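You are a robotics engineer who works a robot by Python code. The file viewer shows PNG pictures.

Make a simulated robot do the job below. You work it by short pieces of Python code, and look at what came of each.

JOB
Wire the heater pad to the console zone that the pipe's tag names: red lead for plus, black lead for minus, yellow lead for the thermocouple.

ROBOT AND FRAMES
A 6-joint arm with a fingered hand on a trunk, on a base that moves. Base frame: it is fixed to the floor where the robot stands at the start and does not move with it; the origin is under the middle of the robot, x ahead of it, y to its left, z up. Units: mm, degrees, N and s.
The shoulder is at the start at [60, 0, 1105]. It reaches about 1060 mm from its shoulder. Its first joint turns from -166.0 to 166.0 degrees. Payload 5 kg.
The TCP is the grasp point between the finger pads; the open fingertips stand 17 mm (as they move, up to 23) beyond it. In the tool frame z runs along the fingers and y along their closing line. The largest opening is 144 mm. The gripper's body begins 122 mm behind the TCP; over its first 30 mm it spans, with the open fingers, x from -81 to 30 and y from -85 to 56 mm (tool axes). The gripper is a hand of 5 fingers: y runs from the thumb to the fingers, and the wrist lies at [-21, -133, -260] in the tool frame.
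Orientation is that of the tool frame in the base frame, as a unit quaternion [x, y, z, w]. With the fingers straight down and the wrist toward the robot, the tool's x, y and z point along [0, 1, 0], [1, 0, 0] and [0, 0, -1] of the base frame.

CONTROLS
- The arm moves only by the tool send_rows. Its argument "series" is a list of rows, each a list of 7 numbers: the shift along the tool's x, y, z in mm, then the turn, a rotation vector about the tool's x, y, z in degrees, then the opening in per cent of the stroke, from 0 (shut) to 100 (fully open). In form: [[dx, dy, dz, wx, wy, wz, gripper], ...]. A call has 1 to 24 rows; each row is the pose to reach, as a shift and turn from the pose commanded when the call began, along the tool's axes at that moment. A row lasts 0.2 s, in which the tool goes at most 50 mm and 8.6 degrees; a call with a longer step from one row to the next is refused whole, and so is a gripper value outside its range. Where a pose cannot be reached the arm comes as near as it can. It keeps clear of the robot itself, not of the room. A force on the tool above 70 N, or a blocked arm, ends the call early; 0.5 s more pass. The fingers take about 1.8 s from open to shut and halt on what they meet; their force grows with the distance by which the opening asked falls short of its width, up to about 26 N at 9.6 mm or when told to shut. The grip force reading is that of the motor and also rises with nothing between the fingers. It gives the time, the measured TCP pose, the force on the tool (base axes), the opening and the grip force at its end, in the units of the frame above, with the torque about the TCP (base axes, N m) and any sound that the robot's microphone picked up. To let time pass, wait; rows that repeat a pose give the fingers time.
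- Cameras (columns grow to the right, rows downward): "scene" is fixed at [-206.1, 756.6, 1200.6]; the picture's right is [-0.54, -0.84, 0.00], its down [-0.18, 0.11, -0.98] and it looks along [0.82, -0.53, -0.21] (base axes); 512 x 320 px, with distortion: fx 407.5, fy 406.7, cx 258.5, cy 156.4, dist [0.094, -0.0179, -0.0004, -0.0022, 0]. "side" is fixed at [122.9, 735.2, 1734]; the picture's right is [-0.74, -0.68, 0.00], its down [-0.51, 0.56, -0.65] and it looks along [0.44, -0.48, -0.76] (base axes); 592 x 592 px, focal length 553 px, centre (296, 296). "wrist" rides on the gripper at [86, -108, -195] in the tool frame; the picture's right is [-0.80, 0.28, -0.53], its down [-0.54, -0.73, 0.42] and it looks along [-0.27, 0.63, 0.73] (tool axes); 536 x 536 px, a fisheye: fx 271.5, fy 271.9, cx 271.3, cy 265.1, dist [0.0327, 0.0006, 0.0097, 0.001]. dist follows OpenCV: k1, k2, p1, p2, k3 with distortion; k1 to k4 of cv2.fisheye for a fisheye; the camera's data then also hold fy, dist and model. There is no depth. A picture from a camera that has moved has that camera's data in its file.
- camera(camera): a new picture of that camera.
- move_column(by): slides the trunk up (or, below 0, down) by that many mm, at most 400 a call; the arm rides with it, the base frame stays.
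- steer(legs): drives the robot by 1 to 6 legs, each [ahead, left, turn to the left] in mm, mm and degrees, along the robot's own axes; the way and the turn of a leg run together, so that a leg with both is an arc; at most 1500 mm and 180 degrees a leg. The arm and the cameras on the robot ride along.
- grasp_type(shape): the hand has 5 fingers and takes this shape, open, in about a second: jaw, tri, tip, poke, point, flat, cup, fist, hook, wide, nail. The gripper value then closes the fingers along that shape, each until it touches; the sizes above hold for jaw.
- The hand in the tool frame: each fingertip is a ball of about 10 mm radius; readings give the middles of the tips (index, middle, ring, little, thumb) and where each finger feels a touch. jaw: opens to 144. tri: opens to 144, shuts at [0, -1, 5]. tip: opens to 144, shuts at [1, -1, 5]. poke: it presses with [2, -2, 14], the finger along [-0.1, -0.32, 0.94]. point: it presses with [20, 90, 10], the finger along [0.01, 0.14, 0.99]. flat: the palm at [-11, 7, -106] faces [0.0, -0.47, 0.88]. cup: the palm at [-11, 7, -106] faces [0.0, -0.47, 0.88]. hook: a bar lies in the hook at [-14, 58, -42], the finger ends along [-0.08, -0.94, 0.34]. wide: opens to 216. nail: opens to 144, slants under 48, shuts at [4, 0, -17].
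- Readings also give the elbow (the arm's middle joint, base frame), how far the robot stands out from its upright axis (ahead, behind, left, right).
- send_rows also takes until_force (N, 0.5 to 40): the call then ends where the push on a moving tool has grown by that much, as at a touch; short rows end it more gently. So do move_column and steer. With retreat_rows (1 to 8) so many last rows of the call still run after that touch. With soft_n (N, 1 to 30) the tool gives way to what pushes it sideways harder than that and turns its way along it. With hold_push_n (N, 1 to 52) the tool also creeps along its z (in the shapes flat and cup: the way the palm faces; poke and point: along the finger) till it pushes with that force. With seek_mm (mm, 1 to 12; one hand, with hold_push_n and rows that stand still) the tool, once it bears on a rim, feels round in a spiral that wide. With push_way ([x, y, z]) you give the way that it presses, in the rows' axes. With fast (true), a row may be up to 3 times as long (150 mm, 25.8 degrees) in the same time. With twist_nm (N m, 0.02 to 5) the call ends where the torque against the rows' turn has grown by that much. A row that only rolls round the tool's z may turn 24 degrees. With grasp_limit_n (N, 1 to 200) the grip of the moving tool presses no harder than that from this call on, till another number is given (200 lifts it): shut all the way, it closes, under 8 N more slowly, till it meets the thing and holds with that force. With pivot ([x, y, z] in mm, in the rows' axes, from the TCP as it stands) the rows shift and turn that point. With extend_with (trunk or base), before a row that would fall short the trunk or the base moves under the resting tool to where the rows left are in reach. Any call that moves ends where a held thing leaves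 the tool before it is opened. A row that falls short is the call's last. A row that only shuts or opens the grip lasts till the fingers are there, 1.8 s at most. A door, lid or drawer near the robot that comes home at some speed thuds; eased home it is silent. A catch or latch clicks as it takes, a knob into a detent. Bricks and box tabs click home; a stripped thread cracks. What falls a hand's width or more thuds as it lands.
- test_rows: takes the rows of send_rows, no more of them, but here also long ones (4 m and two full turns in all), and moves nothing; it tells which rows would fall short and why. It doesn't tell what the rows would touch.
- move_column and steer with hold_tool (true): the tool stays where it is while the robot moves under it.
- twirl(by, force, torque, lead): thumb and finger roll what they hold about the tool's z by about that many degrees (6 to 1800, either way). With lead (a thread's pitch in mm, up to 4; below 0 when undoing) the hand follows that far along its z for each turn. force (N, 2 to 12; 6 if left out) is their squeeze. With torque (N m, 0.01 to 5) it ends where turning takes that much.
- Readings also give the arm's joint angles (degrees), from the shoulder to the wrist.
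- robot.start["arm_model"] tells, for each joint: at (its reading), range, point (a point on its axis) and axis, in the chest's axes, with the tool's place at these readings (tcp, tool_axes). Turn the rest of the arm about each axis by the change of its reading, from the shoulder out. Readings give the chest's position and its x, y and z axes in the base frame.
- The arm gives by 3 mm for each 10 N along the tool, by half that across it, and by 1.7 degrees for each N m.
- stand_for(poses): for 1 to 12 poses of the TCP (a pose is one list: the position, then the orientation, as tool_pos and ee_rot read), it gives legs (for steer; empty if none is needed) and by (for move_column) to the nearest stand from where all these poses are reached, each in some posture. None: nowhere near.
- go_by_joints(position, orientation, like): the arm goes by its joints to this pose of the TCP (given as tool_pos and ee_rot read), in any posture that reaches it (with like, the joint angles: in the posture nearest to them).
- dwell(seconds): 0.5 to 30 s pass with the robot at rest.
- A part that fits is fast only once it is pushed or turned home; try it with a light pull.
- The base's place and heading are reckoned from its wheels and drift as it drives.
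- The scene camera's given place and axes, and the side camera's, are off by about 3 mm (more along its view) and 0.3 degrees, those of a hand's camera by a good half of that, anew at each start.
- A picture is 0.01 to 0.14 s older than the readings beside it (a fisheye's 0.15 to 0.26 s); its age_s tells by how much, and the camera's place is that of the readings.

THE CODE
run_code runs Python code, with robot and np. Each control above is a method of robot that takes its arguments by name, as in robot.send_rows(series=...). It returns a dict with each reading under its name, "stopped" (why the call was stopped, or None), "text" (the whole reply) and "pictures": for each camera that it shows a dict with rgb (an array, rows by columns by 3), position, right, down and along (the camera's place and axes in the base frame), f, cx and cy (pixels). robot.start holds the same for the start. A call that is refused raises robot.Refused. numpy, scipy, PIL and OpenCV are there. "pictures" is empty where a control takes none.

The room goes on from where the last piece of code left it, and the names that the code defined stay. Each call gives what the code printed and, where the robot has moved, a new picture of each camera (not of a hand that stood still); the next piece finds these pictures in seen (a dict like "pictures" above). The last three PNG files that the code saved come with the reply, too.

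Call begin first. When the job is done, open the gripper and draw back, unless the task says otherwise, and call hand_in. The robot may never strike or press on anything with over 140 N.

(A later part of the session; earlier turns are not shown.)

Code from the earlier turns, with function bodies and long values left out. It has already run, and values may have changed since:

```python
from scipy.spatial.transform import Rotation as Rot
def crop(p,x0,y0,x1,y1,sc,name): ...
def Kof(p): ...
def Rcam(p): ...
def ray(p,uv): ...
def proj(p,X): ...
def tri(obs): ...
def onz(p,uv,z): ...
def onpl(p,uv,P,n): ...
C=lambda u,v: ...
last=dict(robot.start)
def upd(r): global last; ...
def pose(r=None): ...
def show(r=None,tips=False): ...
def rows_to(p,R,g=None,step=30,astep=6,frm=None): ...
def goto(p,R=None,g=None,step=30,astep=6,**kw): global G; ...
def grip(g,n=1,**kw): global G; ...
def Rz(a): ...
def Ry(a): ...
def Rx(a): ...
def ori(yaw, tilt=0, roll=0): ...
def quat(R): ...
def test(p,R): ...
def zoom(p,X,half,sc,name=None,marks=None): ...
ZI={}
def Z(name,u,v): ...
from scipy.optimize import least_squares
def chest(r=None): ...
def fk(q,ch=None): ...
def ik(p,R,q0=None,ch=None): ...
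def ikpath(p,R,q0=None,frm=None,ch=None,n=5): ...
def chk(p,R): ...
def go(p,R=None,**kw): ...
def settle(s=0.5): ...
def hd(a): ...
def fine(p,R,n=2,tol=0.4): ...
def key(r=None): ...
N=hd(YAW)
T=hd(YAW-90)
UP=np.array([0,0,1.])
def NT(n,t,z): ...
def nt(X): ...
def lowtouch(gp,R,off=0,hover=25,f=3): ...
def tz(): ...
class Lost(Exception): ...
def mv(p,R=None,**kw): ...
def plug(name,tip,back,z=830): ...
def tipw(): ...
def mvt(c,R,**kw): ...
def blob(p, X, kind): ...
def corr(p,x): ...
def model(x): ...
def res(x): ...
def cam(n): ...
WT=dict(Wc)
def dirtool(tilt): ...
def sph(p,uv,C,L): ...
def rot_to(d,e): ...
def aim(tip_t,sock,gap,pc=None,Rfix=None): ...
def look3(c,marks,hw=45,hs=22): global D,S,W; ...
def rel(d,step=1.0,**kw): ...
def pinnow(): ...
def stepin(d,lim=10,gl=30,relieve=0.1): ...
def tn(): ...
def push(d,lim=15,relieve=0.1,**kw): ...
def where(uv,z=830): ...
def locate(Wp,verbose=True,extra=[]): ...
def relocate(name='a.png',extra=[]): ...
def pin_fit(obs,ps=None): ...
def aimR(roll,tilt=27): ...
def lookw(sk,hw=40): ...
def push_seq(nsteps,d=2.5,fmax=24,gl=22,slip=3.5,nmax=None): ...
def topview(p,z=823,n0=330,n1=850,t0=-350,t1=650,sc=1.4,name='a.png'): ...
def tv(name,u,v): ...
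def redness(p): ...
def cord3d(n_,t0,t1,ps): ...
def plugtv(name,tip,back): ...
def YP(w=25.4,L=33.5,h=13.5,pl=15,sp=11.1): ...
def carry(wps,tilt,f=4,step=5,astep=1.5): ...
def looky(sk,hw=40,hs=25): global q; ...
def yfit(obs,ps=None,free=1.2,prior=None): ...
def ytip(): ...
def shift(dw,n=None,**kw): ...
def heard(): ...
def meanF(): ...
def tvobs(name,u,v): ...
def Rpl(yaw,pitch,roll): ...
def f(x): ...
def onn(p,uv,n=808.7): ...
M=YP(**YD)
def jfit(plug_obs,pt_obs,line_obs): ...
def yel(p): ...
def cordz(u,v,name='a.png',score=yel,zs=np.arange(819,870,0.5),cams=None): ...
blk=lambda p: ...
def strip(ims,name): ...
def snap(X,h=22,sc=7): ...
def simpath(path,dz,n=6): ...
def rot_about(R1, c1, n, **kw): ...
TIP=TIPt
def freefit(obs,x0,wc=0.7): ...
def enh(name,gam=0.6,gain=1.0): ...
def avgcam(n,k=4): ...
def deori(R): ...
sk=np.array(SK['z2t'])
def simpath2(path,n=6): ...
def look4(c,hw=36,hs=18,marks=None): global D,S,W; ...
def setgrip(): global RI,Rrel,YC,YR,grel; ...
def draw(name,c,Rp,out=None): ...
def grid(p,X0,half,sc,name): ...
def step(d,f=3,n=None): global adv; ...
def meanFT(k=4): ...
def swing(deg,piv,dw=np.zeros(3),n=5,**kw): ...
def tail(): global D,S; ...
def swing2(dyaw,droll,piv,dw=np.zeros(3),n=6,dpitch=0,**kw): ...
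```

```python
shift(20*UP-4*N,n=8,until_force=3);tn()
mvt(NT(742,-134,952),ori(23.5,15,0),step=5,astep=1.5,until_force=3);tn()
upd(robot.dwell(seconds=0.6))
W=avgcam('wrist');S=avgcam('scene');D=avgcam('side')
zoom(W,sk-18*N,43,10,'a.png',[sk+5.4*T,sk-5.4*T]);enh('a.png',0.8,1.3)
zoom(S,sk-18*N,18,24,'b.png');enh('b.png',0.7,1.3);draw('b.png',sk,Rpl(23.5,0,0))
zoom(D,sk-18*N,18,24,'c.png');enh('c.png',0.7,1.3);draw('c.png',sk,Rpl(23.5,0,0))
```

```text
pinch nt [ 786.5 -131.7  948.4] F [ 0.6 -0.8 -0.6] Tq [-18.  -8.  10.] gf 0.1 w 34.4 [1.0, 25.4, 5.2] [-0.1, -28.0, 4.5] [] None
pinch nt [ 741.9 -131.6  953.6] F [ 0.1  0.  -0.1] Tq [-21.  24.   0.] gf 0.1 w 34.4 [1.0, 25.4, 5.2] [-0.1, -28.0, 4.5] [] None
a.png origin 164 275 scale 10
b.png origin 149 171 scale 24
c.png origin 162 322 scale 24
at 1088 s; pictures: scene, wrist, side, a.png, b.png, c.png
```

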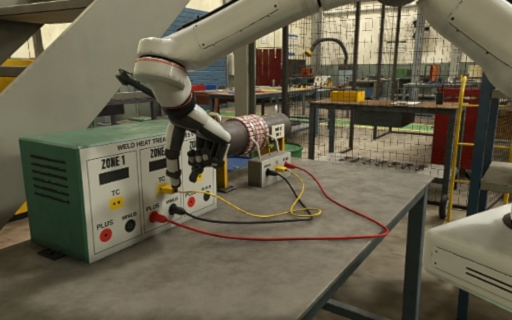

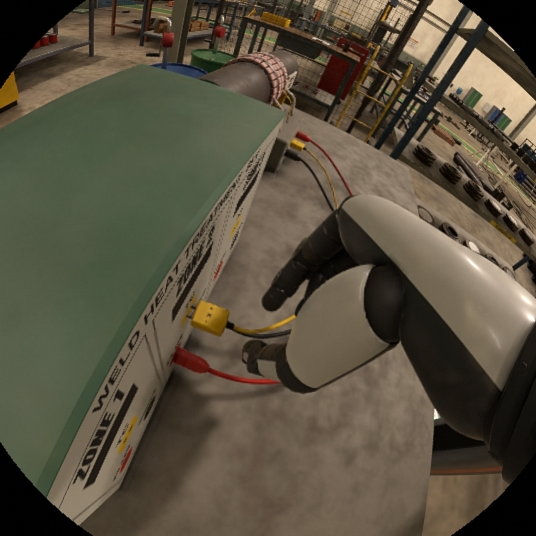

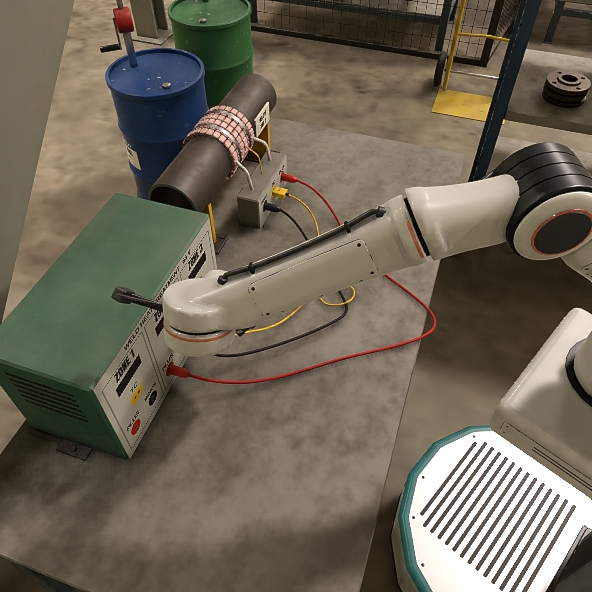

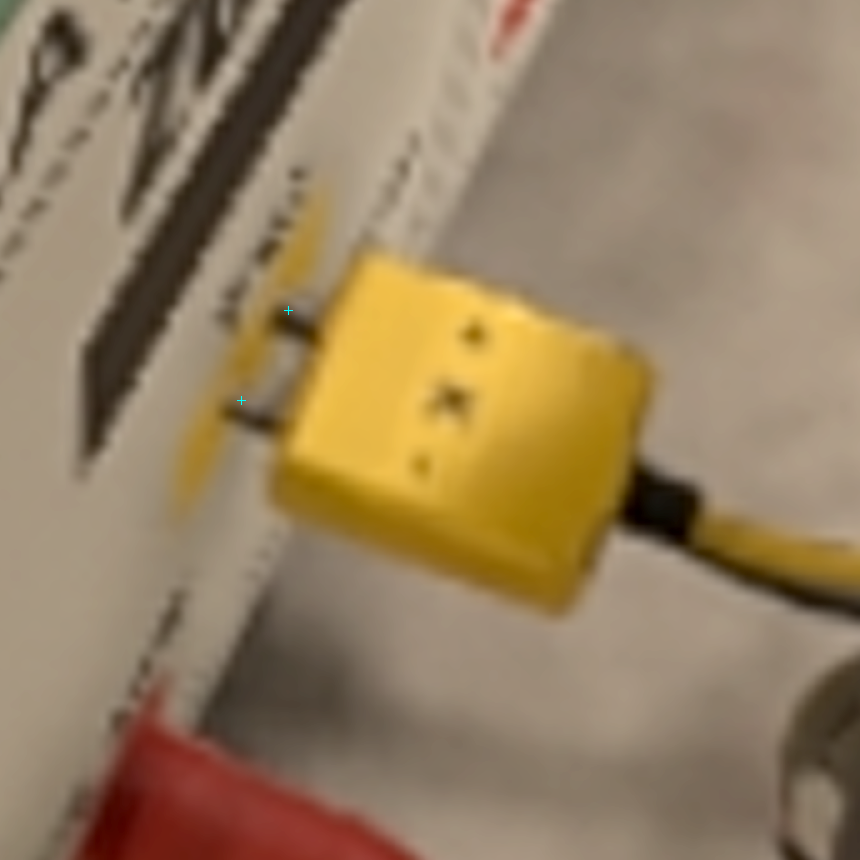

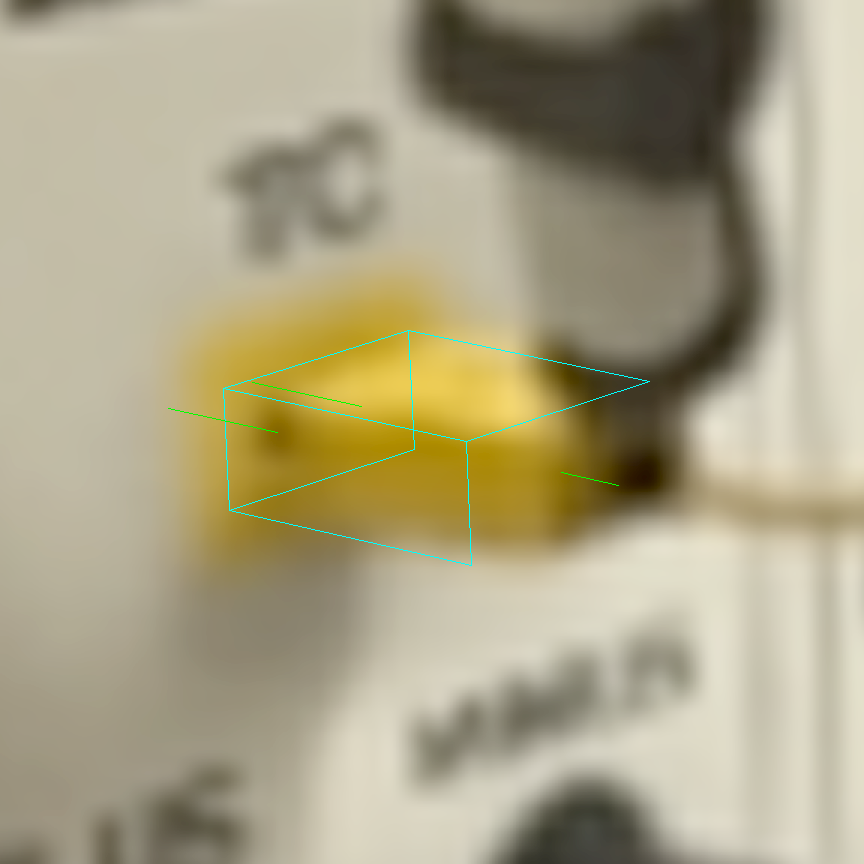

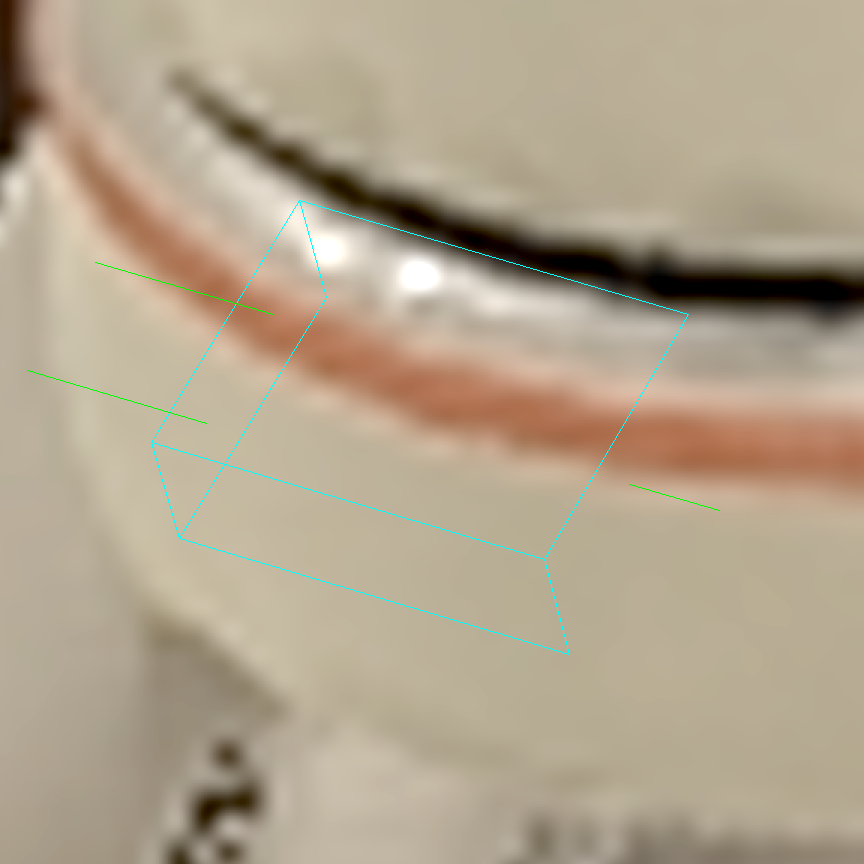

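```python
Wp=ZI['a.png'][0]
ob=[('tfr',370,247),('tfl',275,462),('bfl',268,503),('tbr',660,357),('tbl',575,585),('bbl',560,620),('kc',450,402),('sr',700,518)]
def f(x):
    q=corr(Wp,x[:6]);Rp=Rpl(23.5+x[7],x[8],0);c=sk-x[6]*Rp[:,0];o=[]
    for k,u,v in ob:o+=list((proj(q,c+Rp@np.array(M[k],float))-Z('a.png',u,v)[1])/0.6)
    for X,u,v in [(sk+5.4*T,277,320),(sk-5.4*T,229,410)]:o+=list((proj(q,X)-Z('a.png',u,v)[1])/0.4)
    p,uv=Z('b.png',645,475);o+=list((proj(p,c+Rp@np.array(M['srm']))-uv)/0.5)
    return np.r_[o,x[:3]/2,x[3:6]/0.25,x[7:9]/3]
s=least_squares(f,np.r_[np.zeros(6),6,0,0]);print(np.round(s.x,1),np.round(s.fun,1))
q=corr(Wp,s.x[:6]);Rw=Rcam(q)@Rcam(WT).T;pw=q['position']-Rw@WT['position']
print('true pinch',nt(pw+Rw@TIP),deori(Rw),'reading',nt(tipw()),deori(pose()[1]))
gap=s.x[6];Rp=Rpl(23.5+s.x[7],s.x[8],0);tgt=sk-(gap+21)*Rp[:,0];print('target',nt(tgt))
ptrue=pw+Rw@TIP
```

```text
[ 1.4 -0.8 -2.   0.   0.1  0.   5.5  3.8 -1.4] [-2.5  0.7 -1.6 -0.4 -1.   0.8  0.8  1.7  2.5 -0.7  2.2  0.6 -0.7  0.4 -1.5  0.6  0.6 -1.3  0.7 -1.3  0.6 -0.4  0.7 -0.4 -1.   0.   0.2  0.2  1.3 -0.5]
true pinch [ 740.8 -132.6  956.8] [23.2 15.  -0.2] reading [ 742.  -131.5  953.5] [23.4 15.   0.1]
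target [ 782.3 -132.6  925.7]
at 1088 s; pictures: none, as the robot has not moved
```

```python
shift(40.5*N-1.8*T-6*UP,n=14,until_force=3);tn()
shift(-22*UP,n=11,until_force=2);tn()
meanFT(2);print(last.get('touch'))
S=avgcam('scene');W=avgcam('wrist')
zoom(S,sk-18*N,18,24,'b.png');enh('b.png',0.7,1.3);draw('b.png',sk-gap*Rp[:,0],Rp)
zoom(W,(262,328),43,10,'a.png');enh('a.png',0.8,1.3);draw('a.png',sk-gap*Rp[:,0],Rp)
```

```text
pinch nt [ 784.  -134.3  946.1] F [ 0.4  0.7 -0.2] Tq [  8. -18. -20.] gf 0.0 w 34.4 [1.0, 25.4, 5.2] [-0.1, -28.0, 4.5] [] None
pinch nt [ 783.3 -134.3  923.5] F [-0.7  0.   0.4] Tq [9. 4. 0.] gf 0.0 w 34.4 [1.0, 25.4, 5.2] [-0.1, -28.0, 4.5] [] None
  F [-0.3  0.2  0. ] Tq [-16. -13.  -5.] gf 0.1 pinch [ 782.6 -134.1  923.5] [1.0, 25.4, 5.2] [-0.1, -28.0, 4.5] []
None
b.png origin 149 171 scale 24
a.png origin 219 285 scale 10
at 1095 s; pictures: scene, wrist, side, b.png, a.png
```

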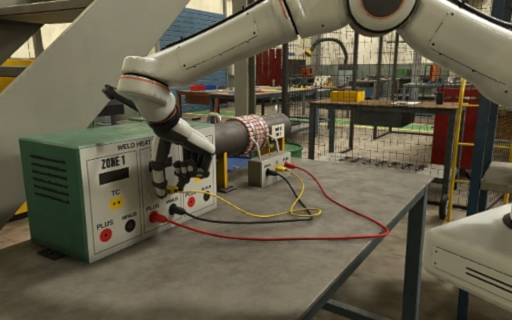

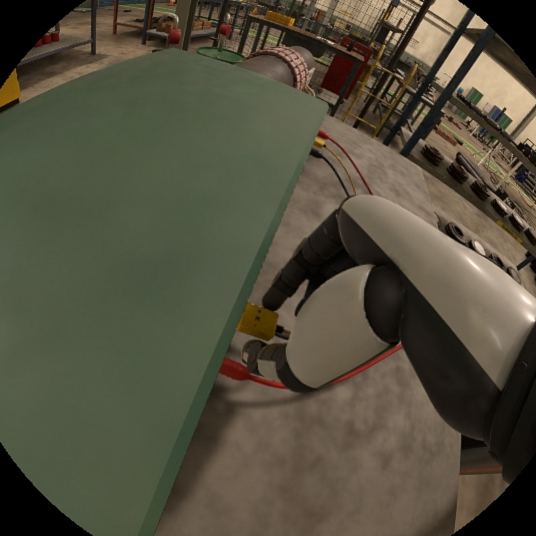

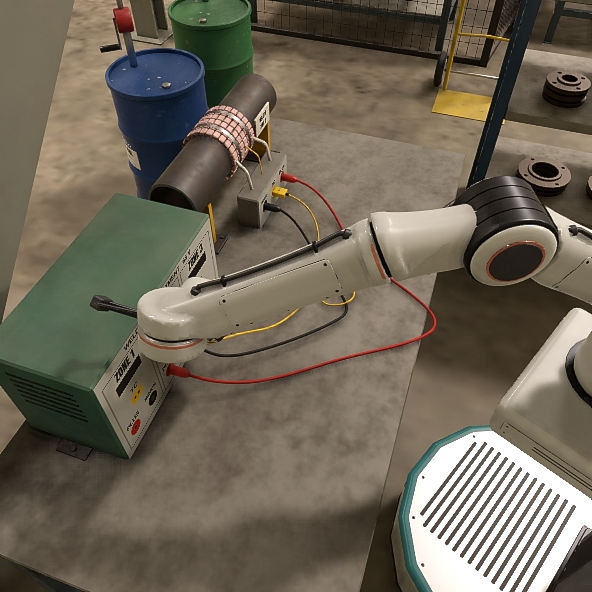

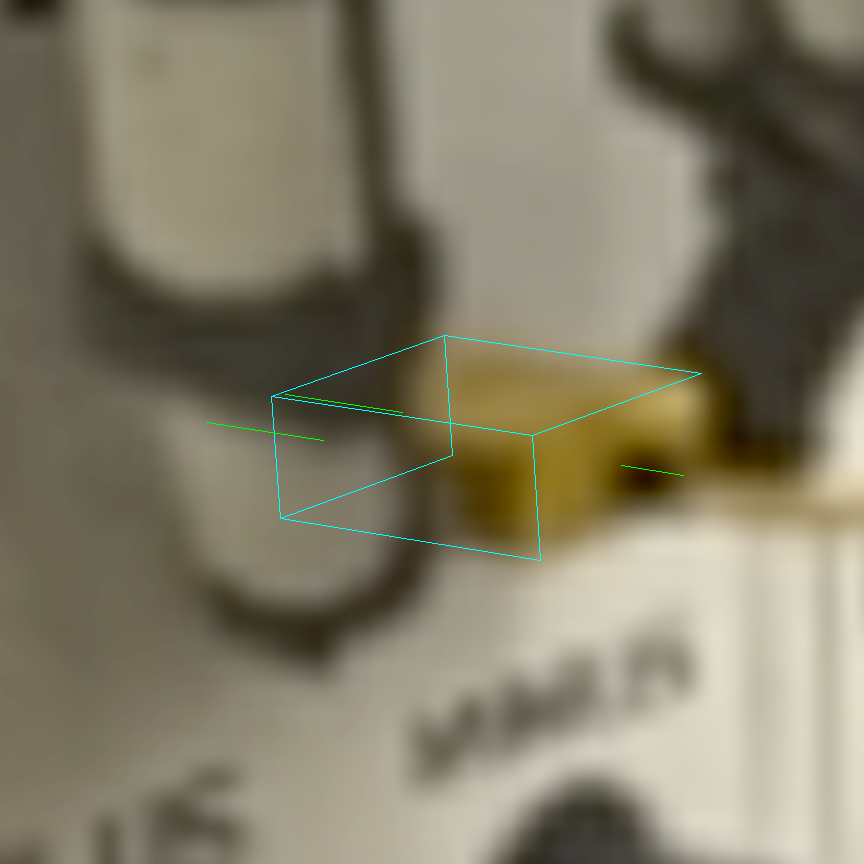

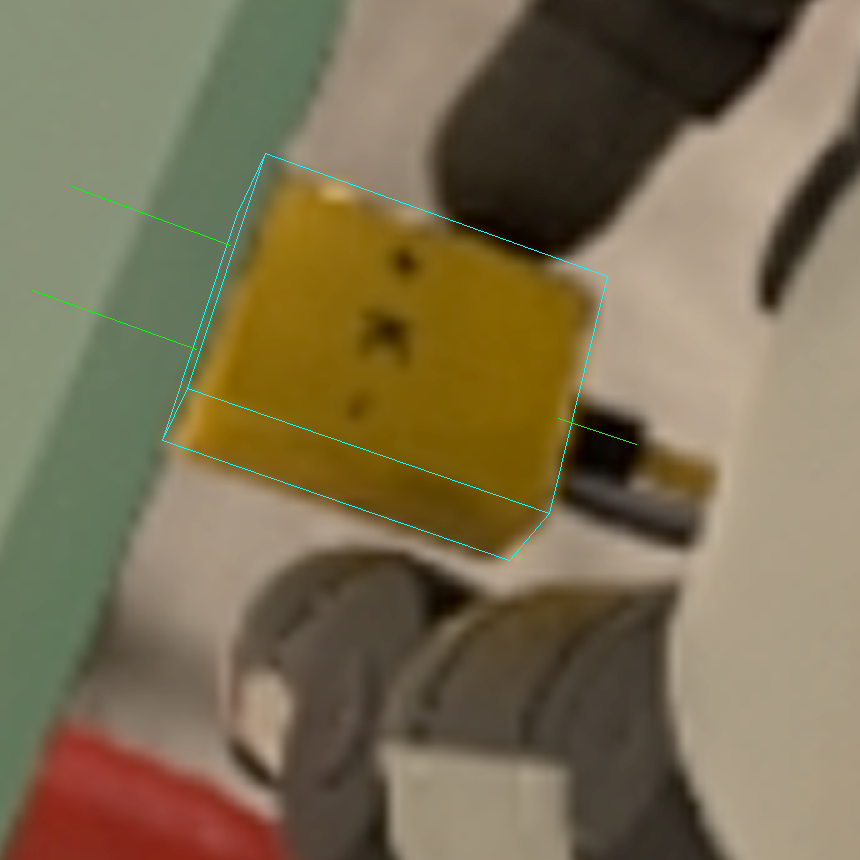

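```python
shift(1.2*UP,n=2)
grip(0,3,grasp_limit_n=14);tn();print(last.get('touch'))
meanFT(3)
S=avgcam('scene');W=avgcam('wrist')
zoom(S,sk-18*N,18,24,'b.png');enh('b.png',0.7,1.3);draw('b.png',sk-gap*Rp[:,0],Rp)
zoom(W,(262,328),43,10,'a.png');enh('a.png',0.8,1.3);draw('a.png',sk-gap*Rp[:,0],Rp)
```

```text
pinch nt [ 782.3 -134.7  925.5] F [ 0.2 -1.3 -1. ] Tq [-54.  -2. -20.] gf 14.2 w 24.1 [1.9, 19.9, 5.9] [0.6, -19.5, 3.4] [] None
[[0.3, 13.6, 5.4], None, None, None, [1.9, -11.5, 4.3]]
  F [ 0.5 -0.7 -0.3] Tq [-23.  12.  -7.] gf 14.2 pinch [ 782.2 -134.6  925.6] [1.9, 19.9, 5.9] [0.6, -19.5, 3.4] []
b.png origin 149 171 scale 24
a.png origin 219 285 scale 10
at 1098 s; pictures: scene, wrist, side, b.png, a.png
```

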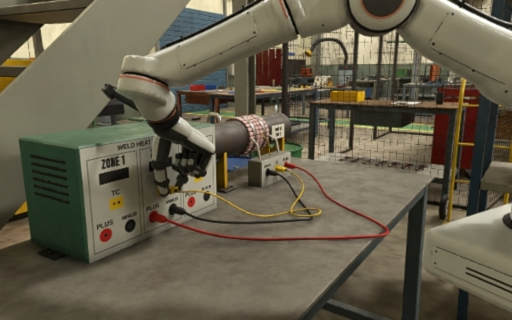

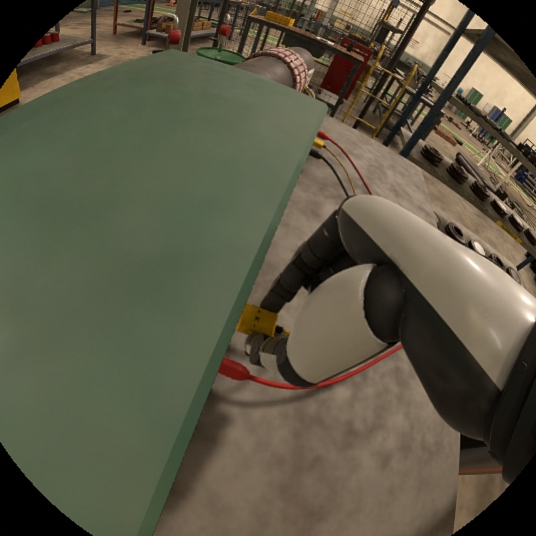

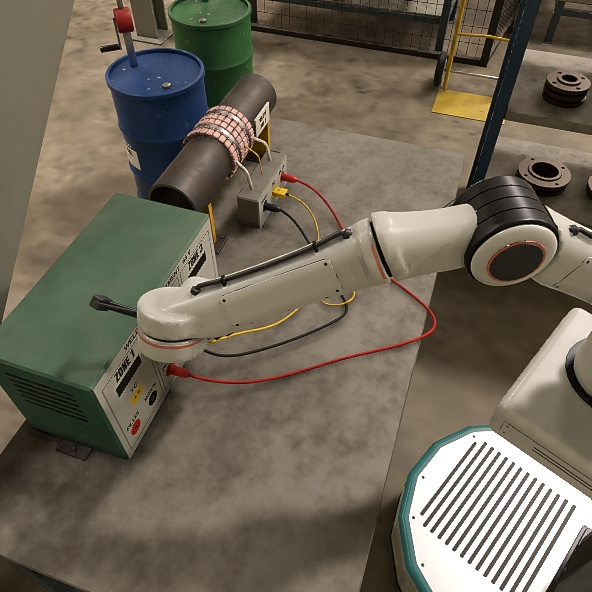

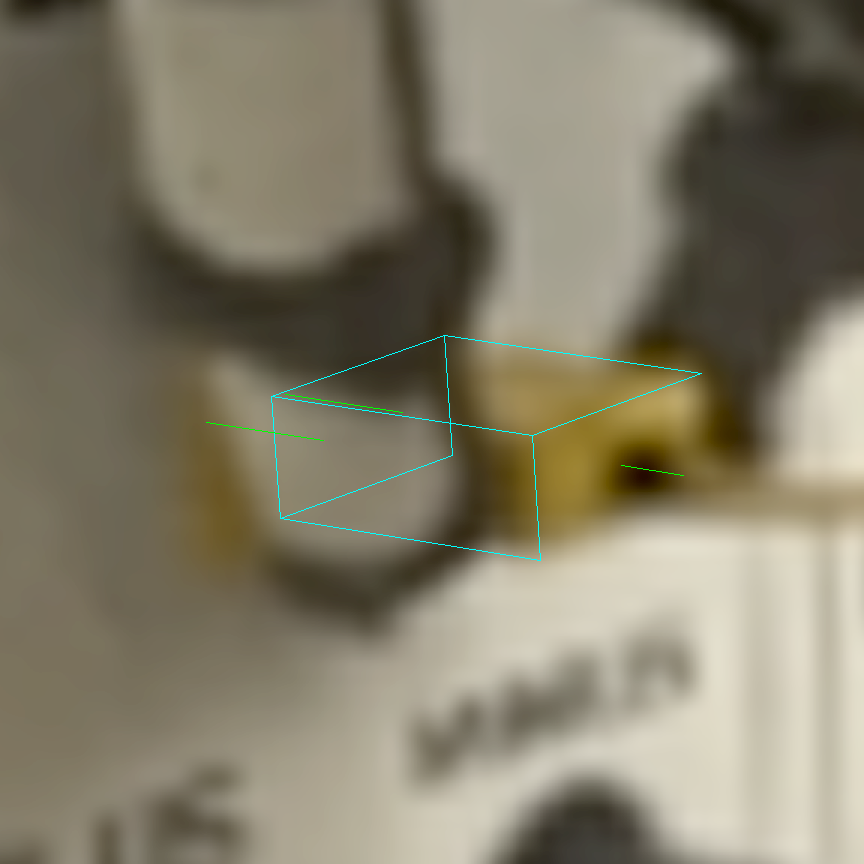

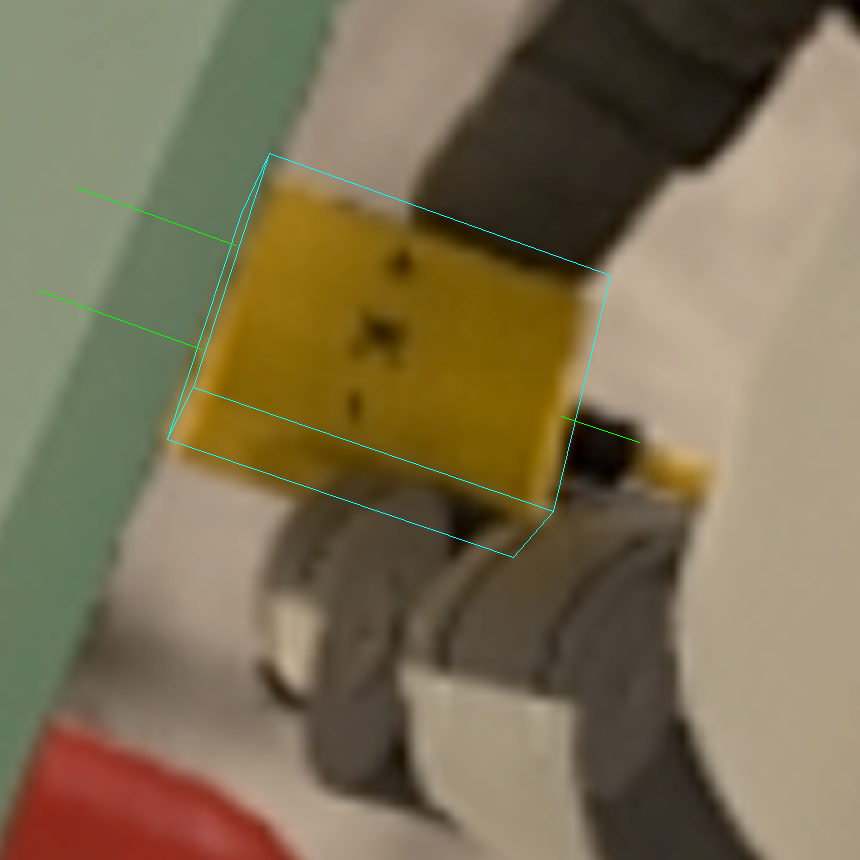

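```python
swing2(-2,0,sk+4*N,n=3,until_force=5);meanFT(3)
def push(d,f=8):
    r=shift(d*N,n=3,until_force=f);h=[l for l in r['text'].split('\n') if 'heard' in l or 'sound' in l]
    print('push',d,r['stopped'],h);F,Tq=meanFT(3);return F,Tq,h,r['stopped']
for d in (2,2,1.5,1.5,1.5,1.5):
    F,Tq,h,s=push(d)
    if s or h or F[0]<-11.5 or abs(F[1])>4 or abs(F[2])>4 or abs(Tq[2])>150: break
S=avgcam('scene');W=avgcam('wrist')
zoom(S,sk-18*N,18,24,'b.png');enh('b.png',0.7,1.3);draw('b.png',sk,Rpl(23.5,0,0))
zoom(W,(262,328),43,10,'a.png');enh('a.png',0.8,1.3);draw('a.png',sk,Rpl(23.5,0,0))
```

```text
swing None []
  F [0.1 0.4 0.4] Tq [-5. 20.  0.] gf 13.8 pinch [ 782.  -135.2  924.5] [1.9, 19.9, 5.9] [0.6, -19.5, 3.4] []
push 2 None []
  F [-3.9  0.4  0. ] Tq [-14.  -2. -13.] gf 13.4 pinch [ 783.  -134.3  926.4] [1.9, 19.9, 5.9] [0.0, -20.2, 3.1] []
push 2 None []
  F [-7.7  0.4  0.7] Tq [-16. -54. -23.] gf 14.3 pinch [ 785.7 -135.   925.1] [0.9, 21.1, 4.9] [0.0, -20.2, 3.1] []
push 1.5 None []
  F [-8.4  1.   0.3] Tq [-27. -37.   0.] gf 14.0 pinch [ 786.3 -135.1  925.3] [-0.6, 21.4, 4.9] [-1.3, -19.6, 3.4] []
push 1.5 None []
  F [-9.8  0.4  0.8] Tq [-19. -48.  -0.] gf 14.2 pinch [ 786.4 -135.7  925.3] [-0.6, 21.4, 4.9] [-0.1, -20.6, 3.9] []
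push 1.5 None ['heard: snap']
  F [-8.7  0.1  0.2] Tq [ -5. -39.  -7.] gf 14.4 pinch [ 789.6 -135.7  926.4] [1.1, 19.5, 6.3] [-0.1, -20.6, 3.9] []
b.png origin 149 171 scale 24
a.png origin 219 285 scale 10
at 1109 s; pictures: scene, wrist, side, b.png, a.png
```

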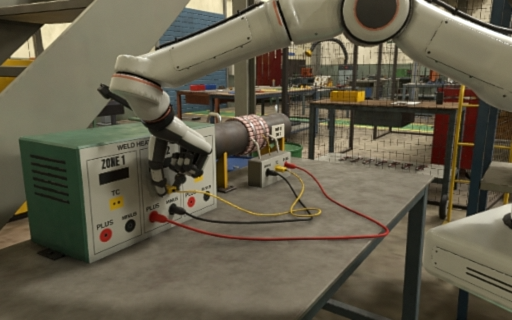

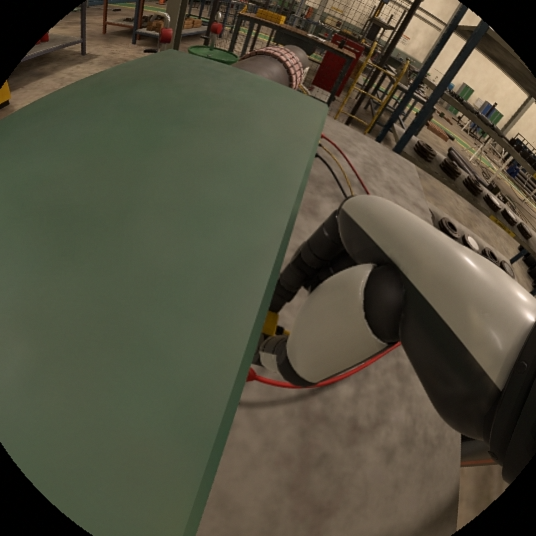

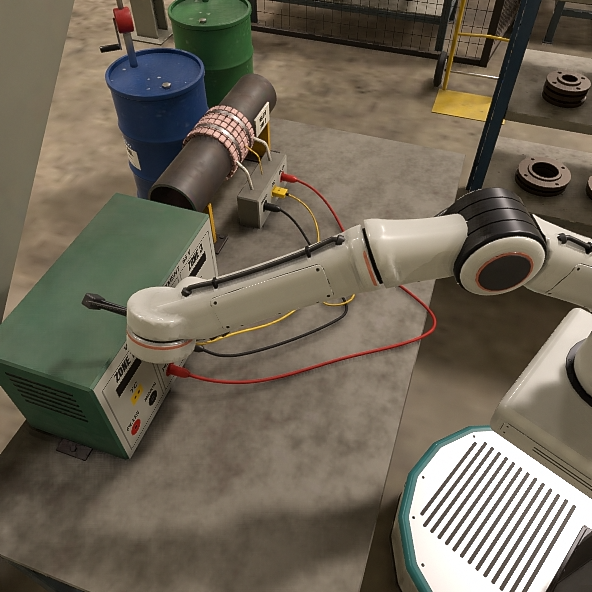

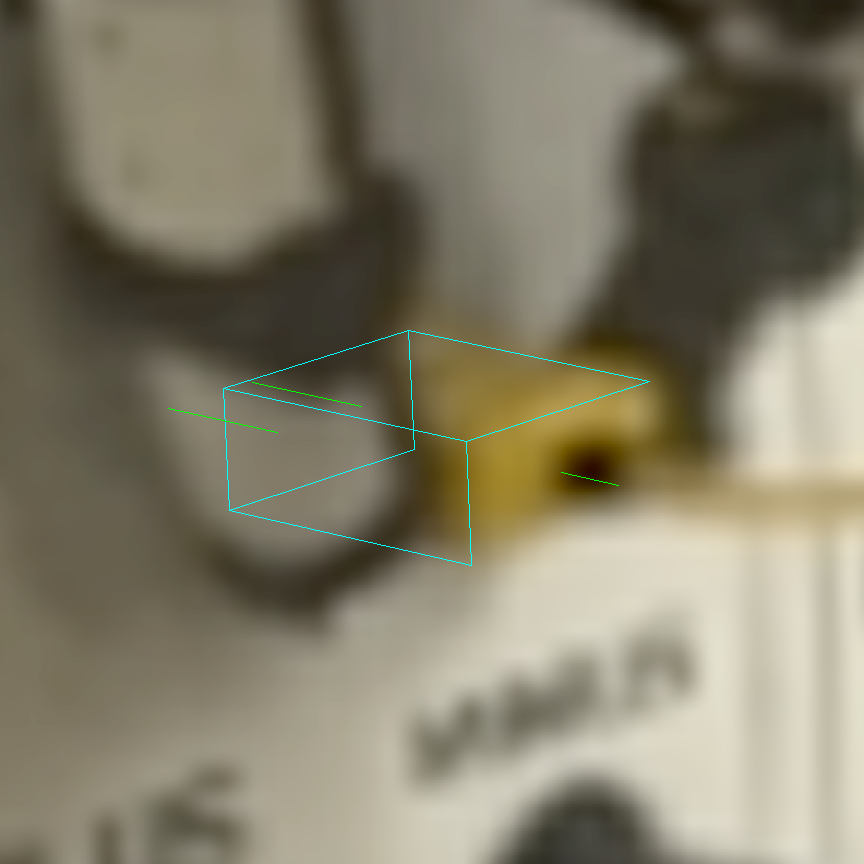

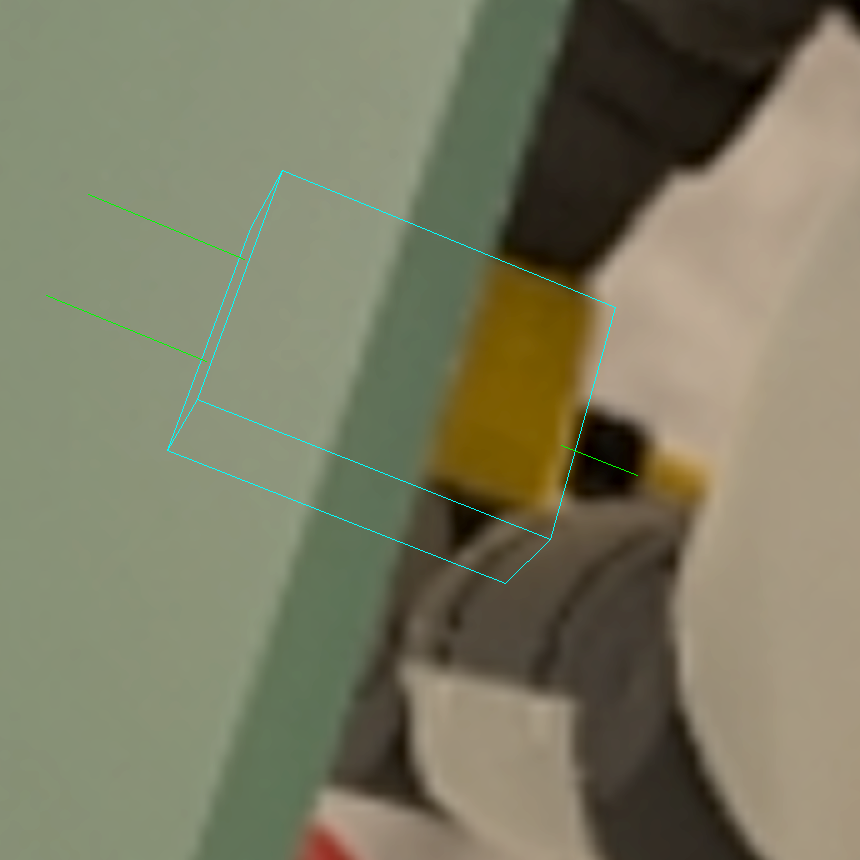

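```python
push(1.5)
for i in range(6):
    F,Tq,h,s=push(-1.0)
    if F[0]>1.2 or h: break
```

```text
push 1.5 None []
  F [-10.1  -1.1   1.4] Tq [ -6. -28.   3.] gf 14.2 pinch [ 788.6 -134.2  925.4] [1.1, 19.5, 6.3] [-0.1, -20.6, 3.9] []
push -1.0 None []
  F [-7.1 -0.   1.8] Tq [ 19. -28.  13.] gf 14.1 pinch [ 788.3 -134.3  925.4] [1.1, 19.5, 6.3] [-0.1, -20.6, 3.9] []
push -1.0 None []
  F [-7.  -0.5  1.4] Tq [-16. -29.  17.] gf 14.2 pinch [ 788.2 -134.4  925.3] [1.1, 19.5, 6.3] [-0.1, -20.6, 3.9] []
push -1.0 None []
  F [-4.3 -1.2  0.3] Tq [-0. -7. 37.] gf 14.2 pinch [ 788.6 -135.7  924.1] [1.1, 19.5, 6.3] [1.2, -21.0, 4.0] []
push -1.0 None []
  F [-2.6 -0.6  0. ] Tq [ 11. -17.  13.] gf 13.9 pinch [ 788.6 -135.8  924.4] [1.1, 19.5, 6.3] [1.2, -21.0, 4.0] []
push -1.0 None []
  F [-0.4 -1.5  0.1] Tq [ 6.  3. 13.] gf 13.8 pinch [ 788.3 -135.5  924.2] [1.1, 19.5, 6.3] [1.2, -21.0, 4.0] []
push -1.0 None []
  F [ 3.6 -0.9 -0.2] Tq [29. 16. 37.] gf 14.2 pinch [ 787.4 -136.   926. ] [1.1, 19.5, 6.3] [1.2, -21.0, 4.0] []
at 1121 s; pictures: scene, wrist, side
```

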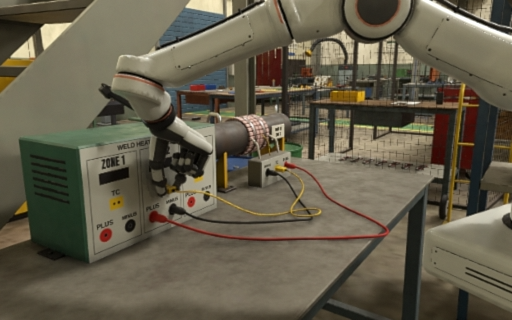

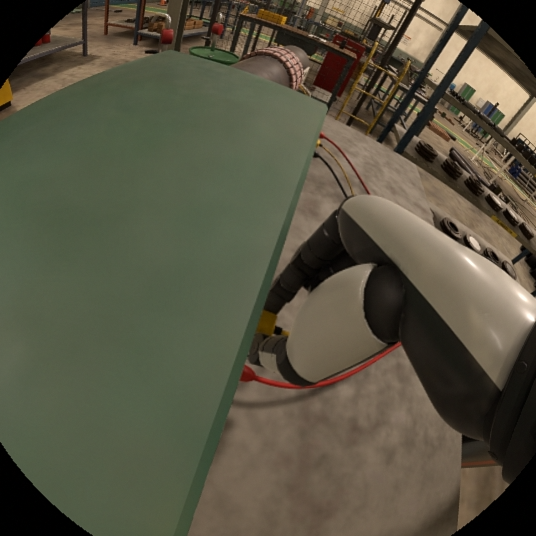

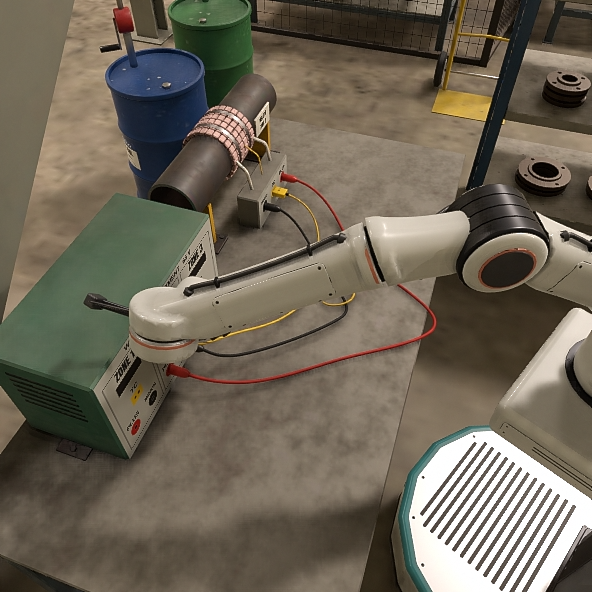

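```python
push(2);push(2);push(-2)
grip(24,3);tn()
shift(22*UP-3*N,n=9,until_force=3);tn()
mvt(NT(738,-134,955),ori(23.5,15,0),step=5,astep=1.5,until_force=3);tn()
upd(robot.dwell(seconds=1.0));print([l for l in last['text'].split('\n') if 'heard' in l])
W=avgcam('wrist');S=avgcam('scene');D=avgcam('side')
zoom(W,sk-18*N-20*UP-8*T,62,7,'a.png');enh('a.png',0.8,1.3)
zoom(S,sk-18*N,18,24,'b.png');enh('b.png',0.7,1.3);draw('b.png',sk,Rpl(23.5,0,0))
```

```text
push 2 None []
  F [-0.3 -0.3  0.5] Tq [32. 10.  0.] gf 14.0 pinch [ 788.1 -135.5  925.6] [1.1, 19.5, 6.3] [0.3, -21.5, 3.8] []
push 2 None []
  F [-4.  -0.7  1.5] Tq [ 35.   4. -13.] gf 14.8 pinch [ 788.7 -135.5  925.4] [1.1, 19.5, 6.3] [0.3, -21.5, 3.8] []
push -2 None []
  F [-2.3 -0.2  1.1] Tq [ 18.   8. -30.] gf 14.1 pinch [ 788.6 -135.5  925.4] [1.1, 19.5, 6.3] [0.3, -21.5, 3.8] []
pinch nt [ 788.3 -135.7  925.1] F [0.9 0.7 0.5] Tq [63.  6. 30.] gf 0.1 w 35.5 [1.8, 28.1, 4.8] [-0.3, -29.1, 4.5] [] None
pinch nt [ 786.3 -135.7  946.4] F [ 0.   0.7 -0.2] Tq [ 18.   8. -10.] gf 0.0 w 35.5 [1.8, 28.1, 4.8] [-0.3, -29.1, 4.5] [] None
pinch nt [ 737.7 -130.9  956.2] F [ 0.3 -0.2 -0.3] Tq [ -1. -22.  20.] gf 0.0 w 35.5 [1.8, 28.1, 4.8] [-0.3, -29.1, 4.5] [] None
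[]
a.png origin 135 266 scale 7
b.png origin 149 171 scale 24
at 1134 s; pictures: scene, wrist, side, a.png, b.png
```

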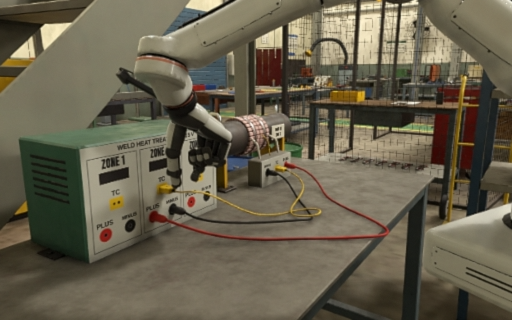

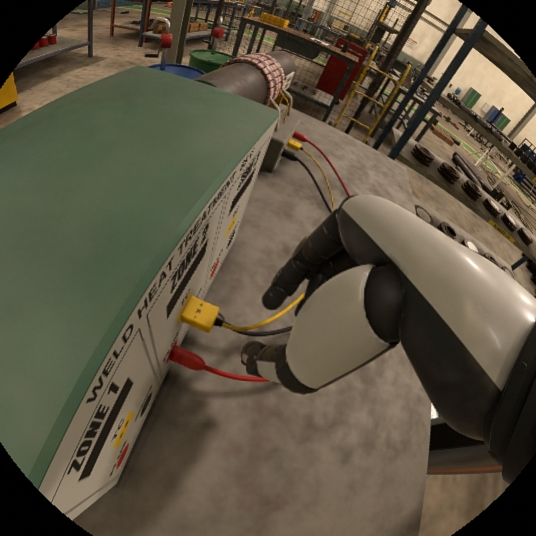

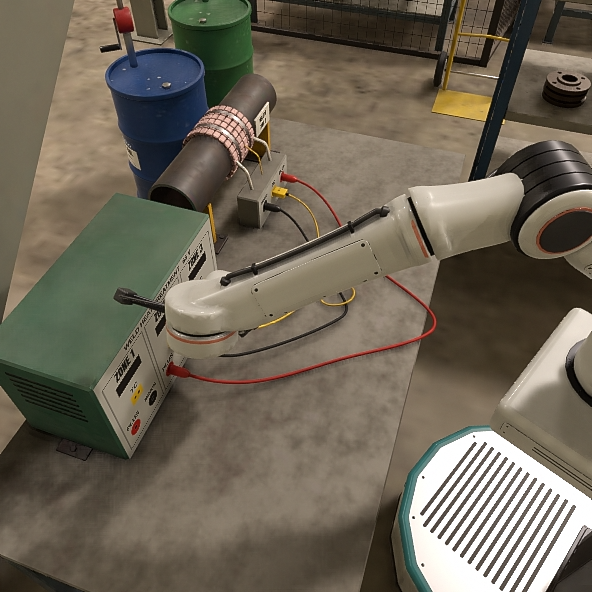

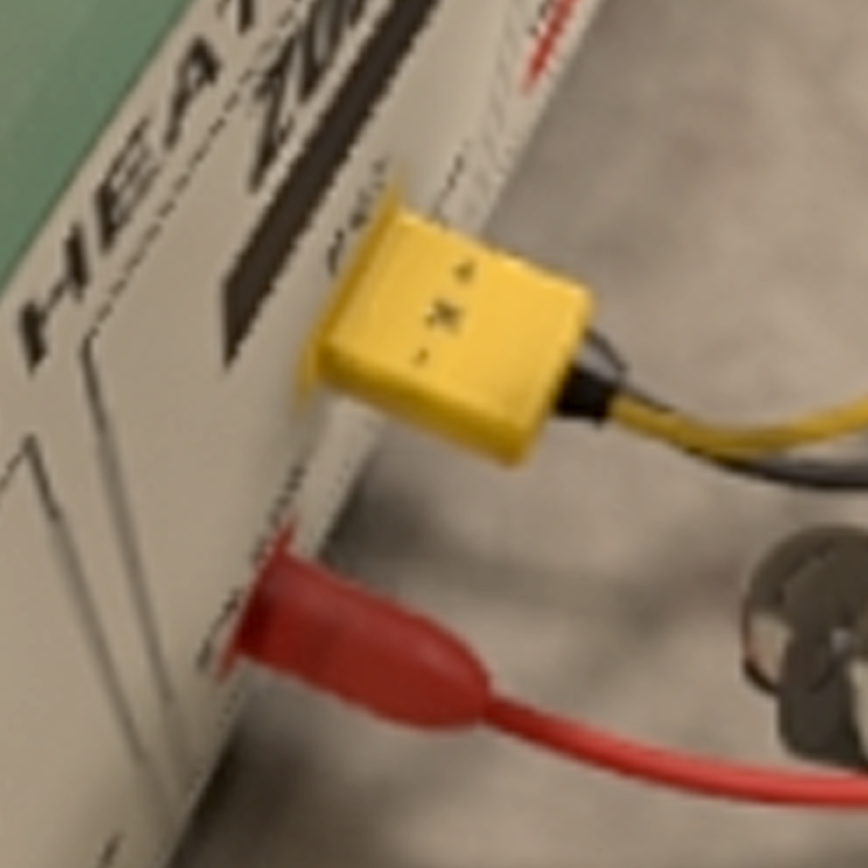

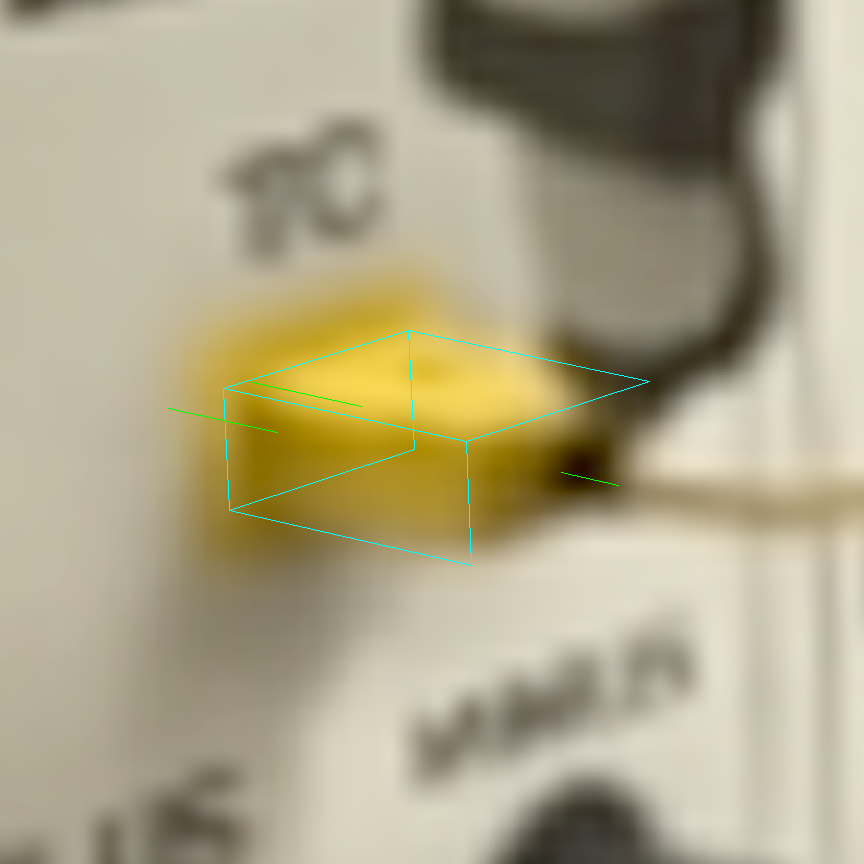

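```python
cp0,cR=chest()
simpath2([((28,15,0),(690,-120,1010),0),((55,15,0),(610,10,1080),0),((85,15,0),(600,200,1120),0)])
mvt(NT(690,-120,1010),ori(28,15,0),step=12,astep=3,until_force=5);tn()
mvt(NT(610,10,1080),ori(55,15,0),step=12,astep=3,until_force=5);tn()
print(last['joint angles'])
W=avgcam('wrist');S=avgcam('scene');D=avgcam('side')
zoom(D,NT(780,-134,890),45,10,'a.png');zoom(D,NT(790,384,880),45,10,'b.png')
zoom(W,NT(790,-134,890),75,6,'c.png')
```

```text
(28, 15, 0) (690, -120, 1010) 0 [-50.  30.  86. -67.  86. 109.] minq5 86 err 0.0 elbow [ 245.  -73. 1406.] wrist [ 590. -245. 1261.]
    (55, 15, 0) (610, 10, 1080) 0 [-34.  -2. 118. -57.  53.  86.] minq5 53 err 0.0 elbow [  84.   16. 1474.] wrist [ 464.  -56. 1331.]
    (85, 15, 0) (600, 200, 1120) 0 [  3.  -2. 111.  10.  39. -17.] minq5 33 err 0.0 elbow [  85.   35. 1473.] wrist [ 440.  215. 1371.]
pinch nt [ 688.7 -123.9 1009.3] F [-0.1  0.7 -0.1] Tq [-10. -26. -10.] gf 0.0 w 35.5 [1.8, 28.1, 4.8] [-0.3, -29.1, 4.5] [] None
pinch nt [ 610.8   10.5 1081. ] F [1.4 0.1 0.5] Tq [ 4. -9. 20.] gf 0.0 w 35.5 [1.8, 28.1, 4.8] [-0.3, -29.1, 4.5] [] None
[-34.2, -1.6, 0.0, 117.3, -57.1, 52.8, 86.3]
a.png origin 144 307 scale 10
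b.png origin 235 143 scale 10
c.png origin 11 245 scale 6
at 1145 s; pictures: scene, wrist, side, a.png, b.png, c.png
```

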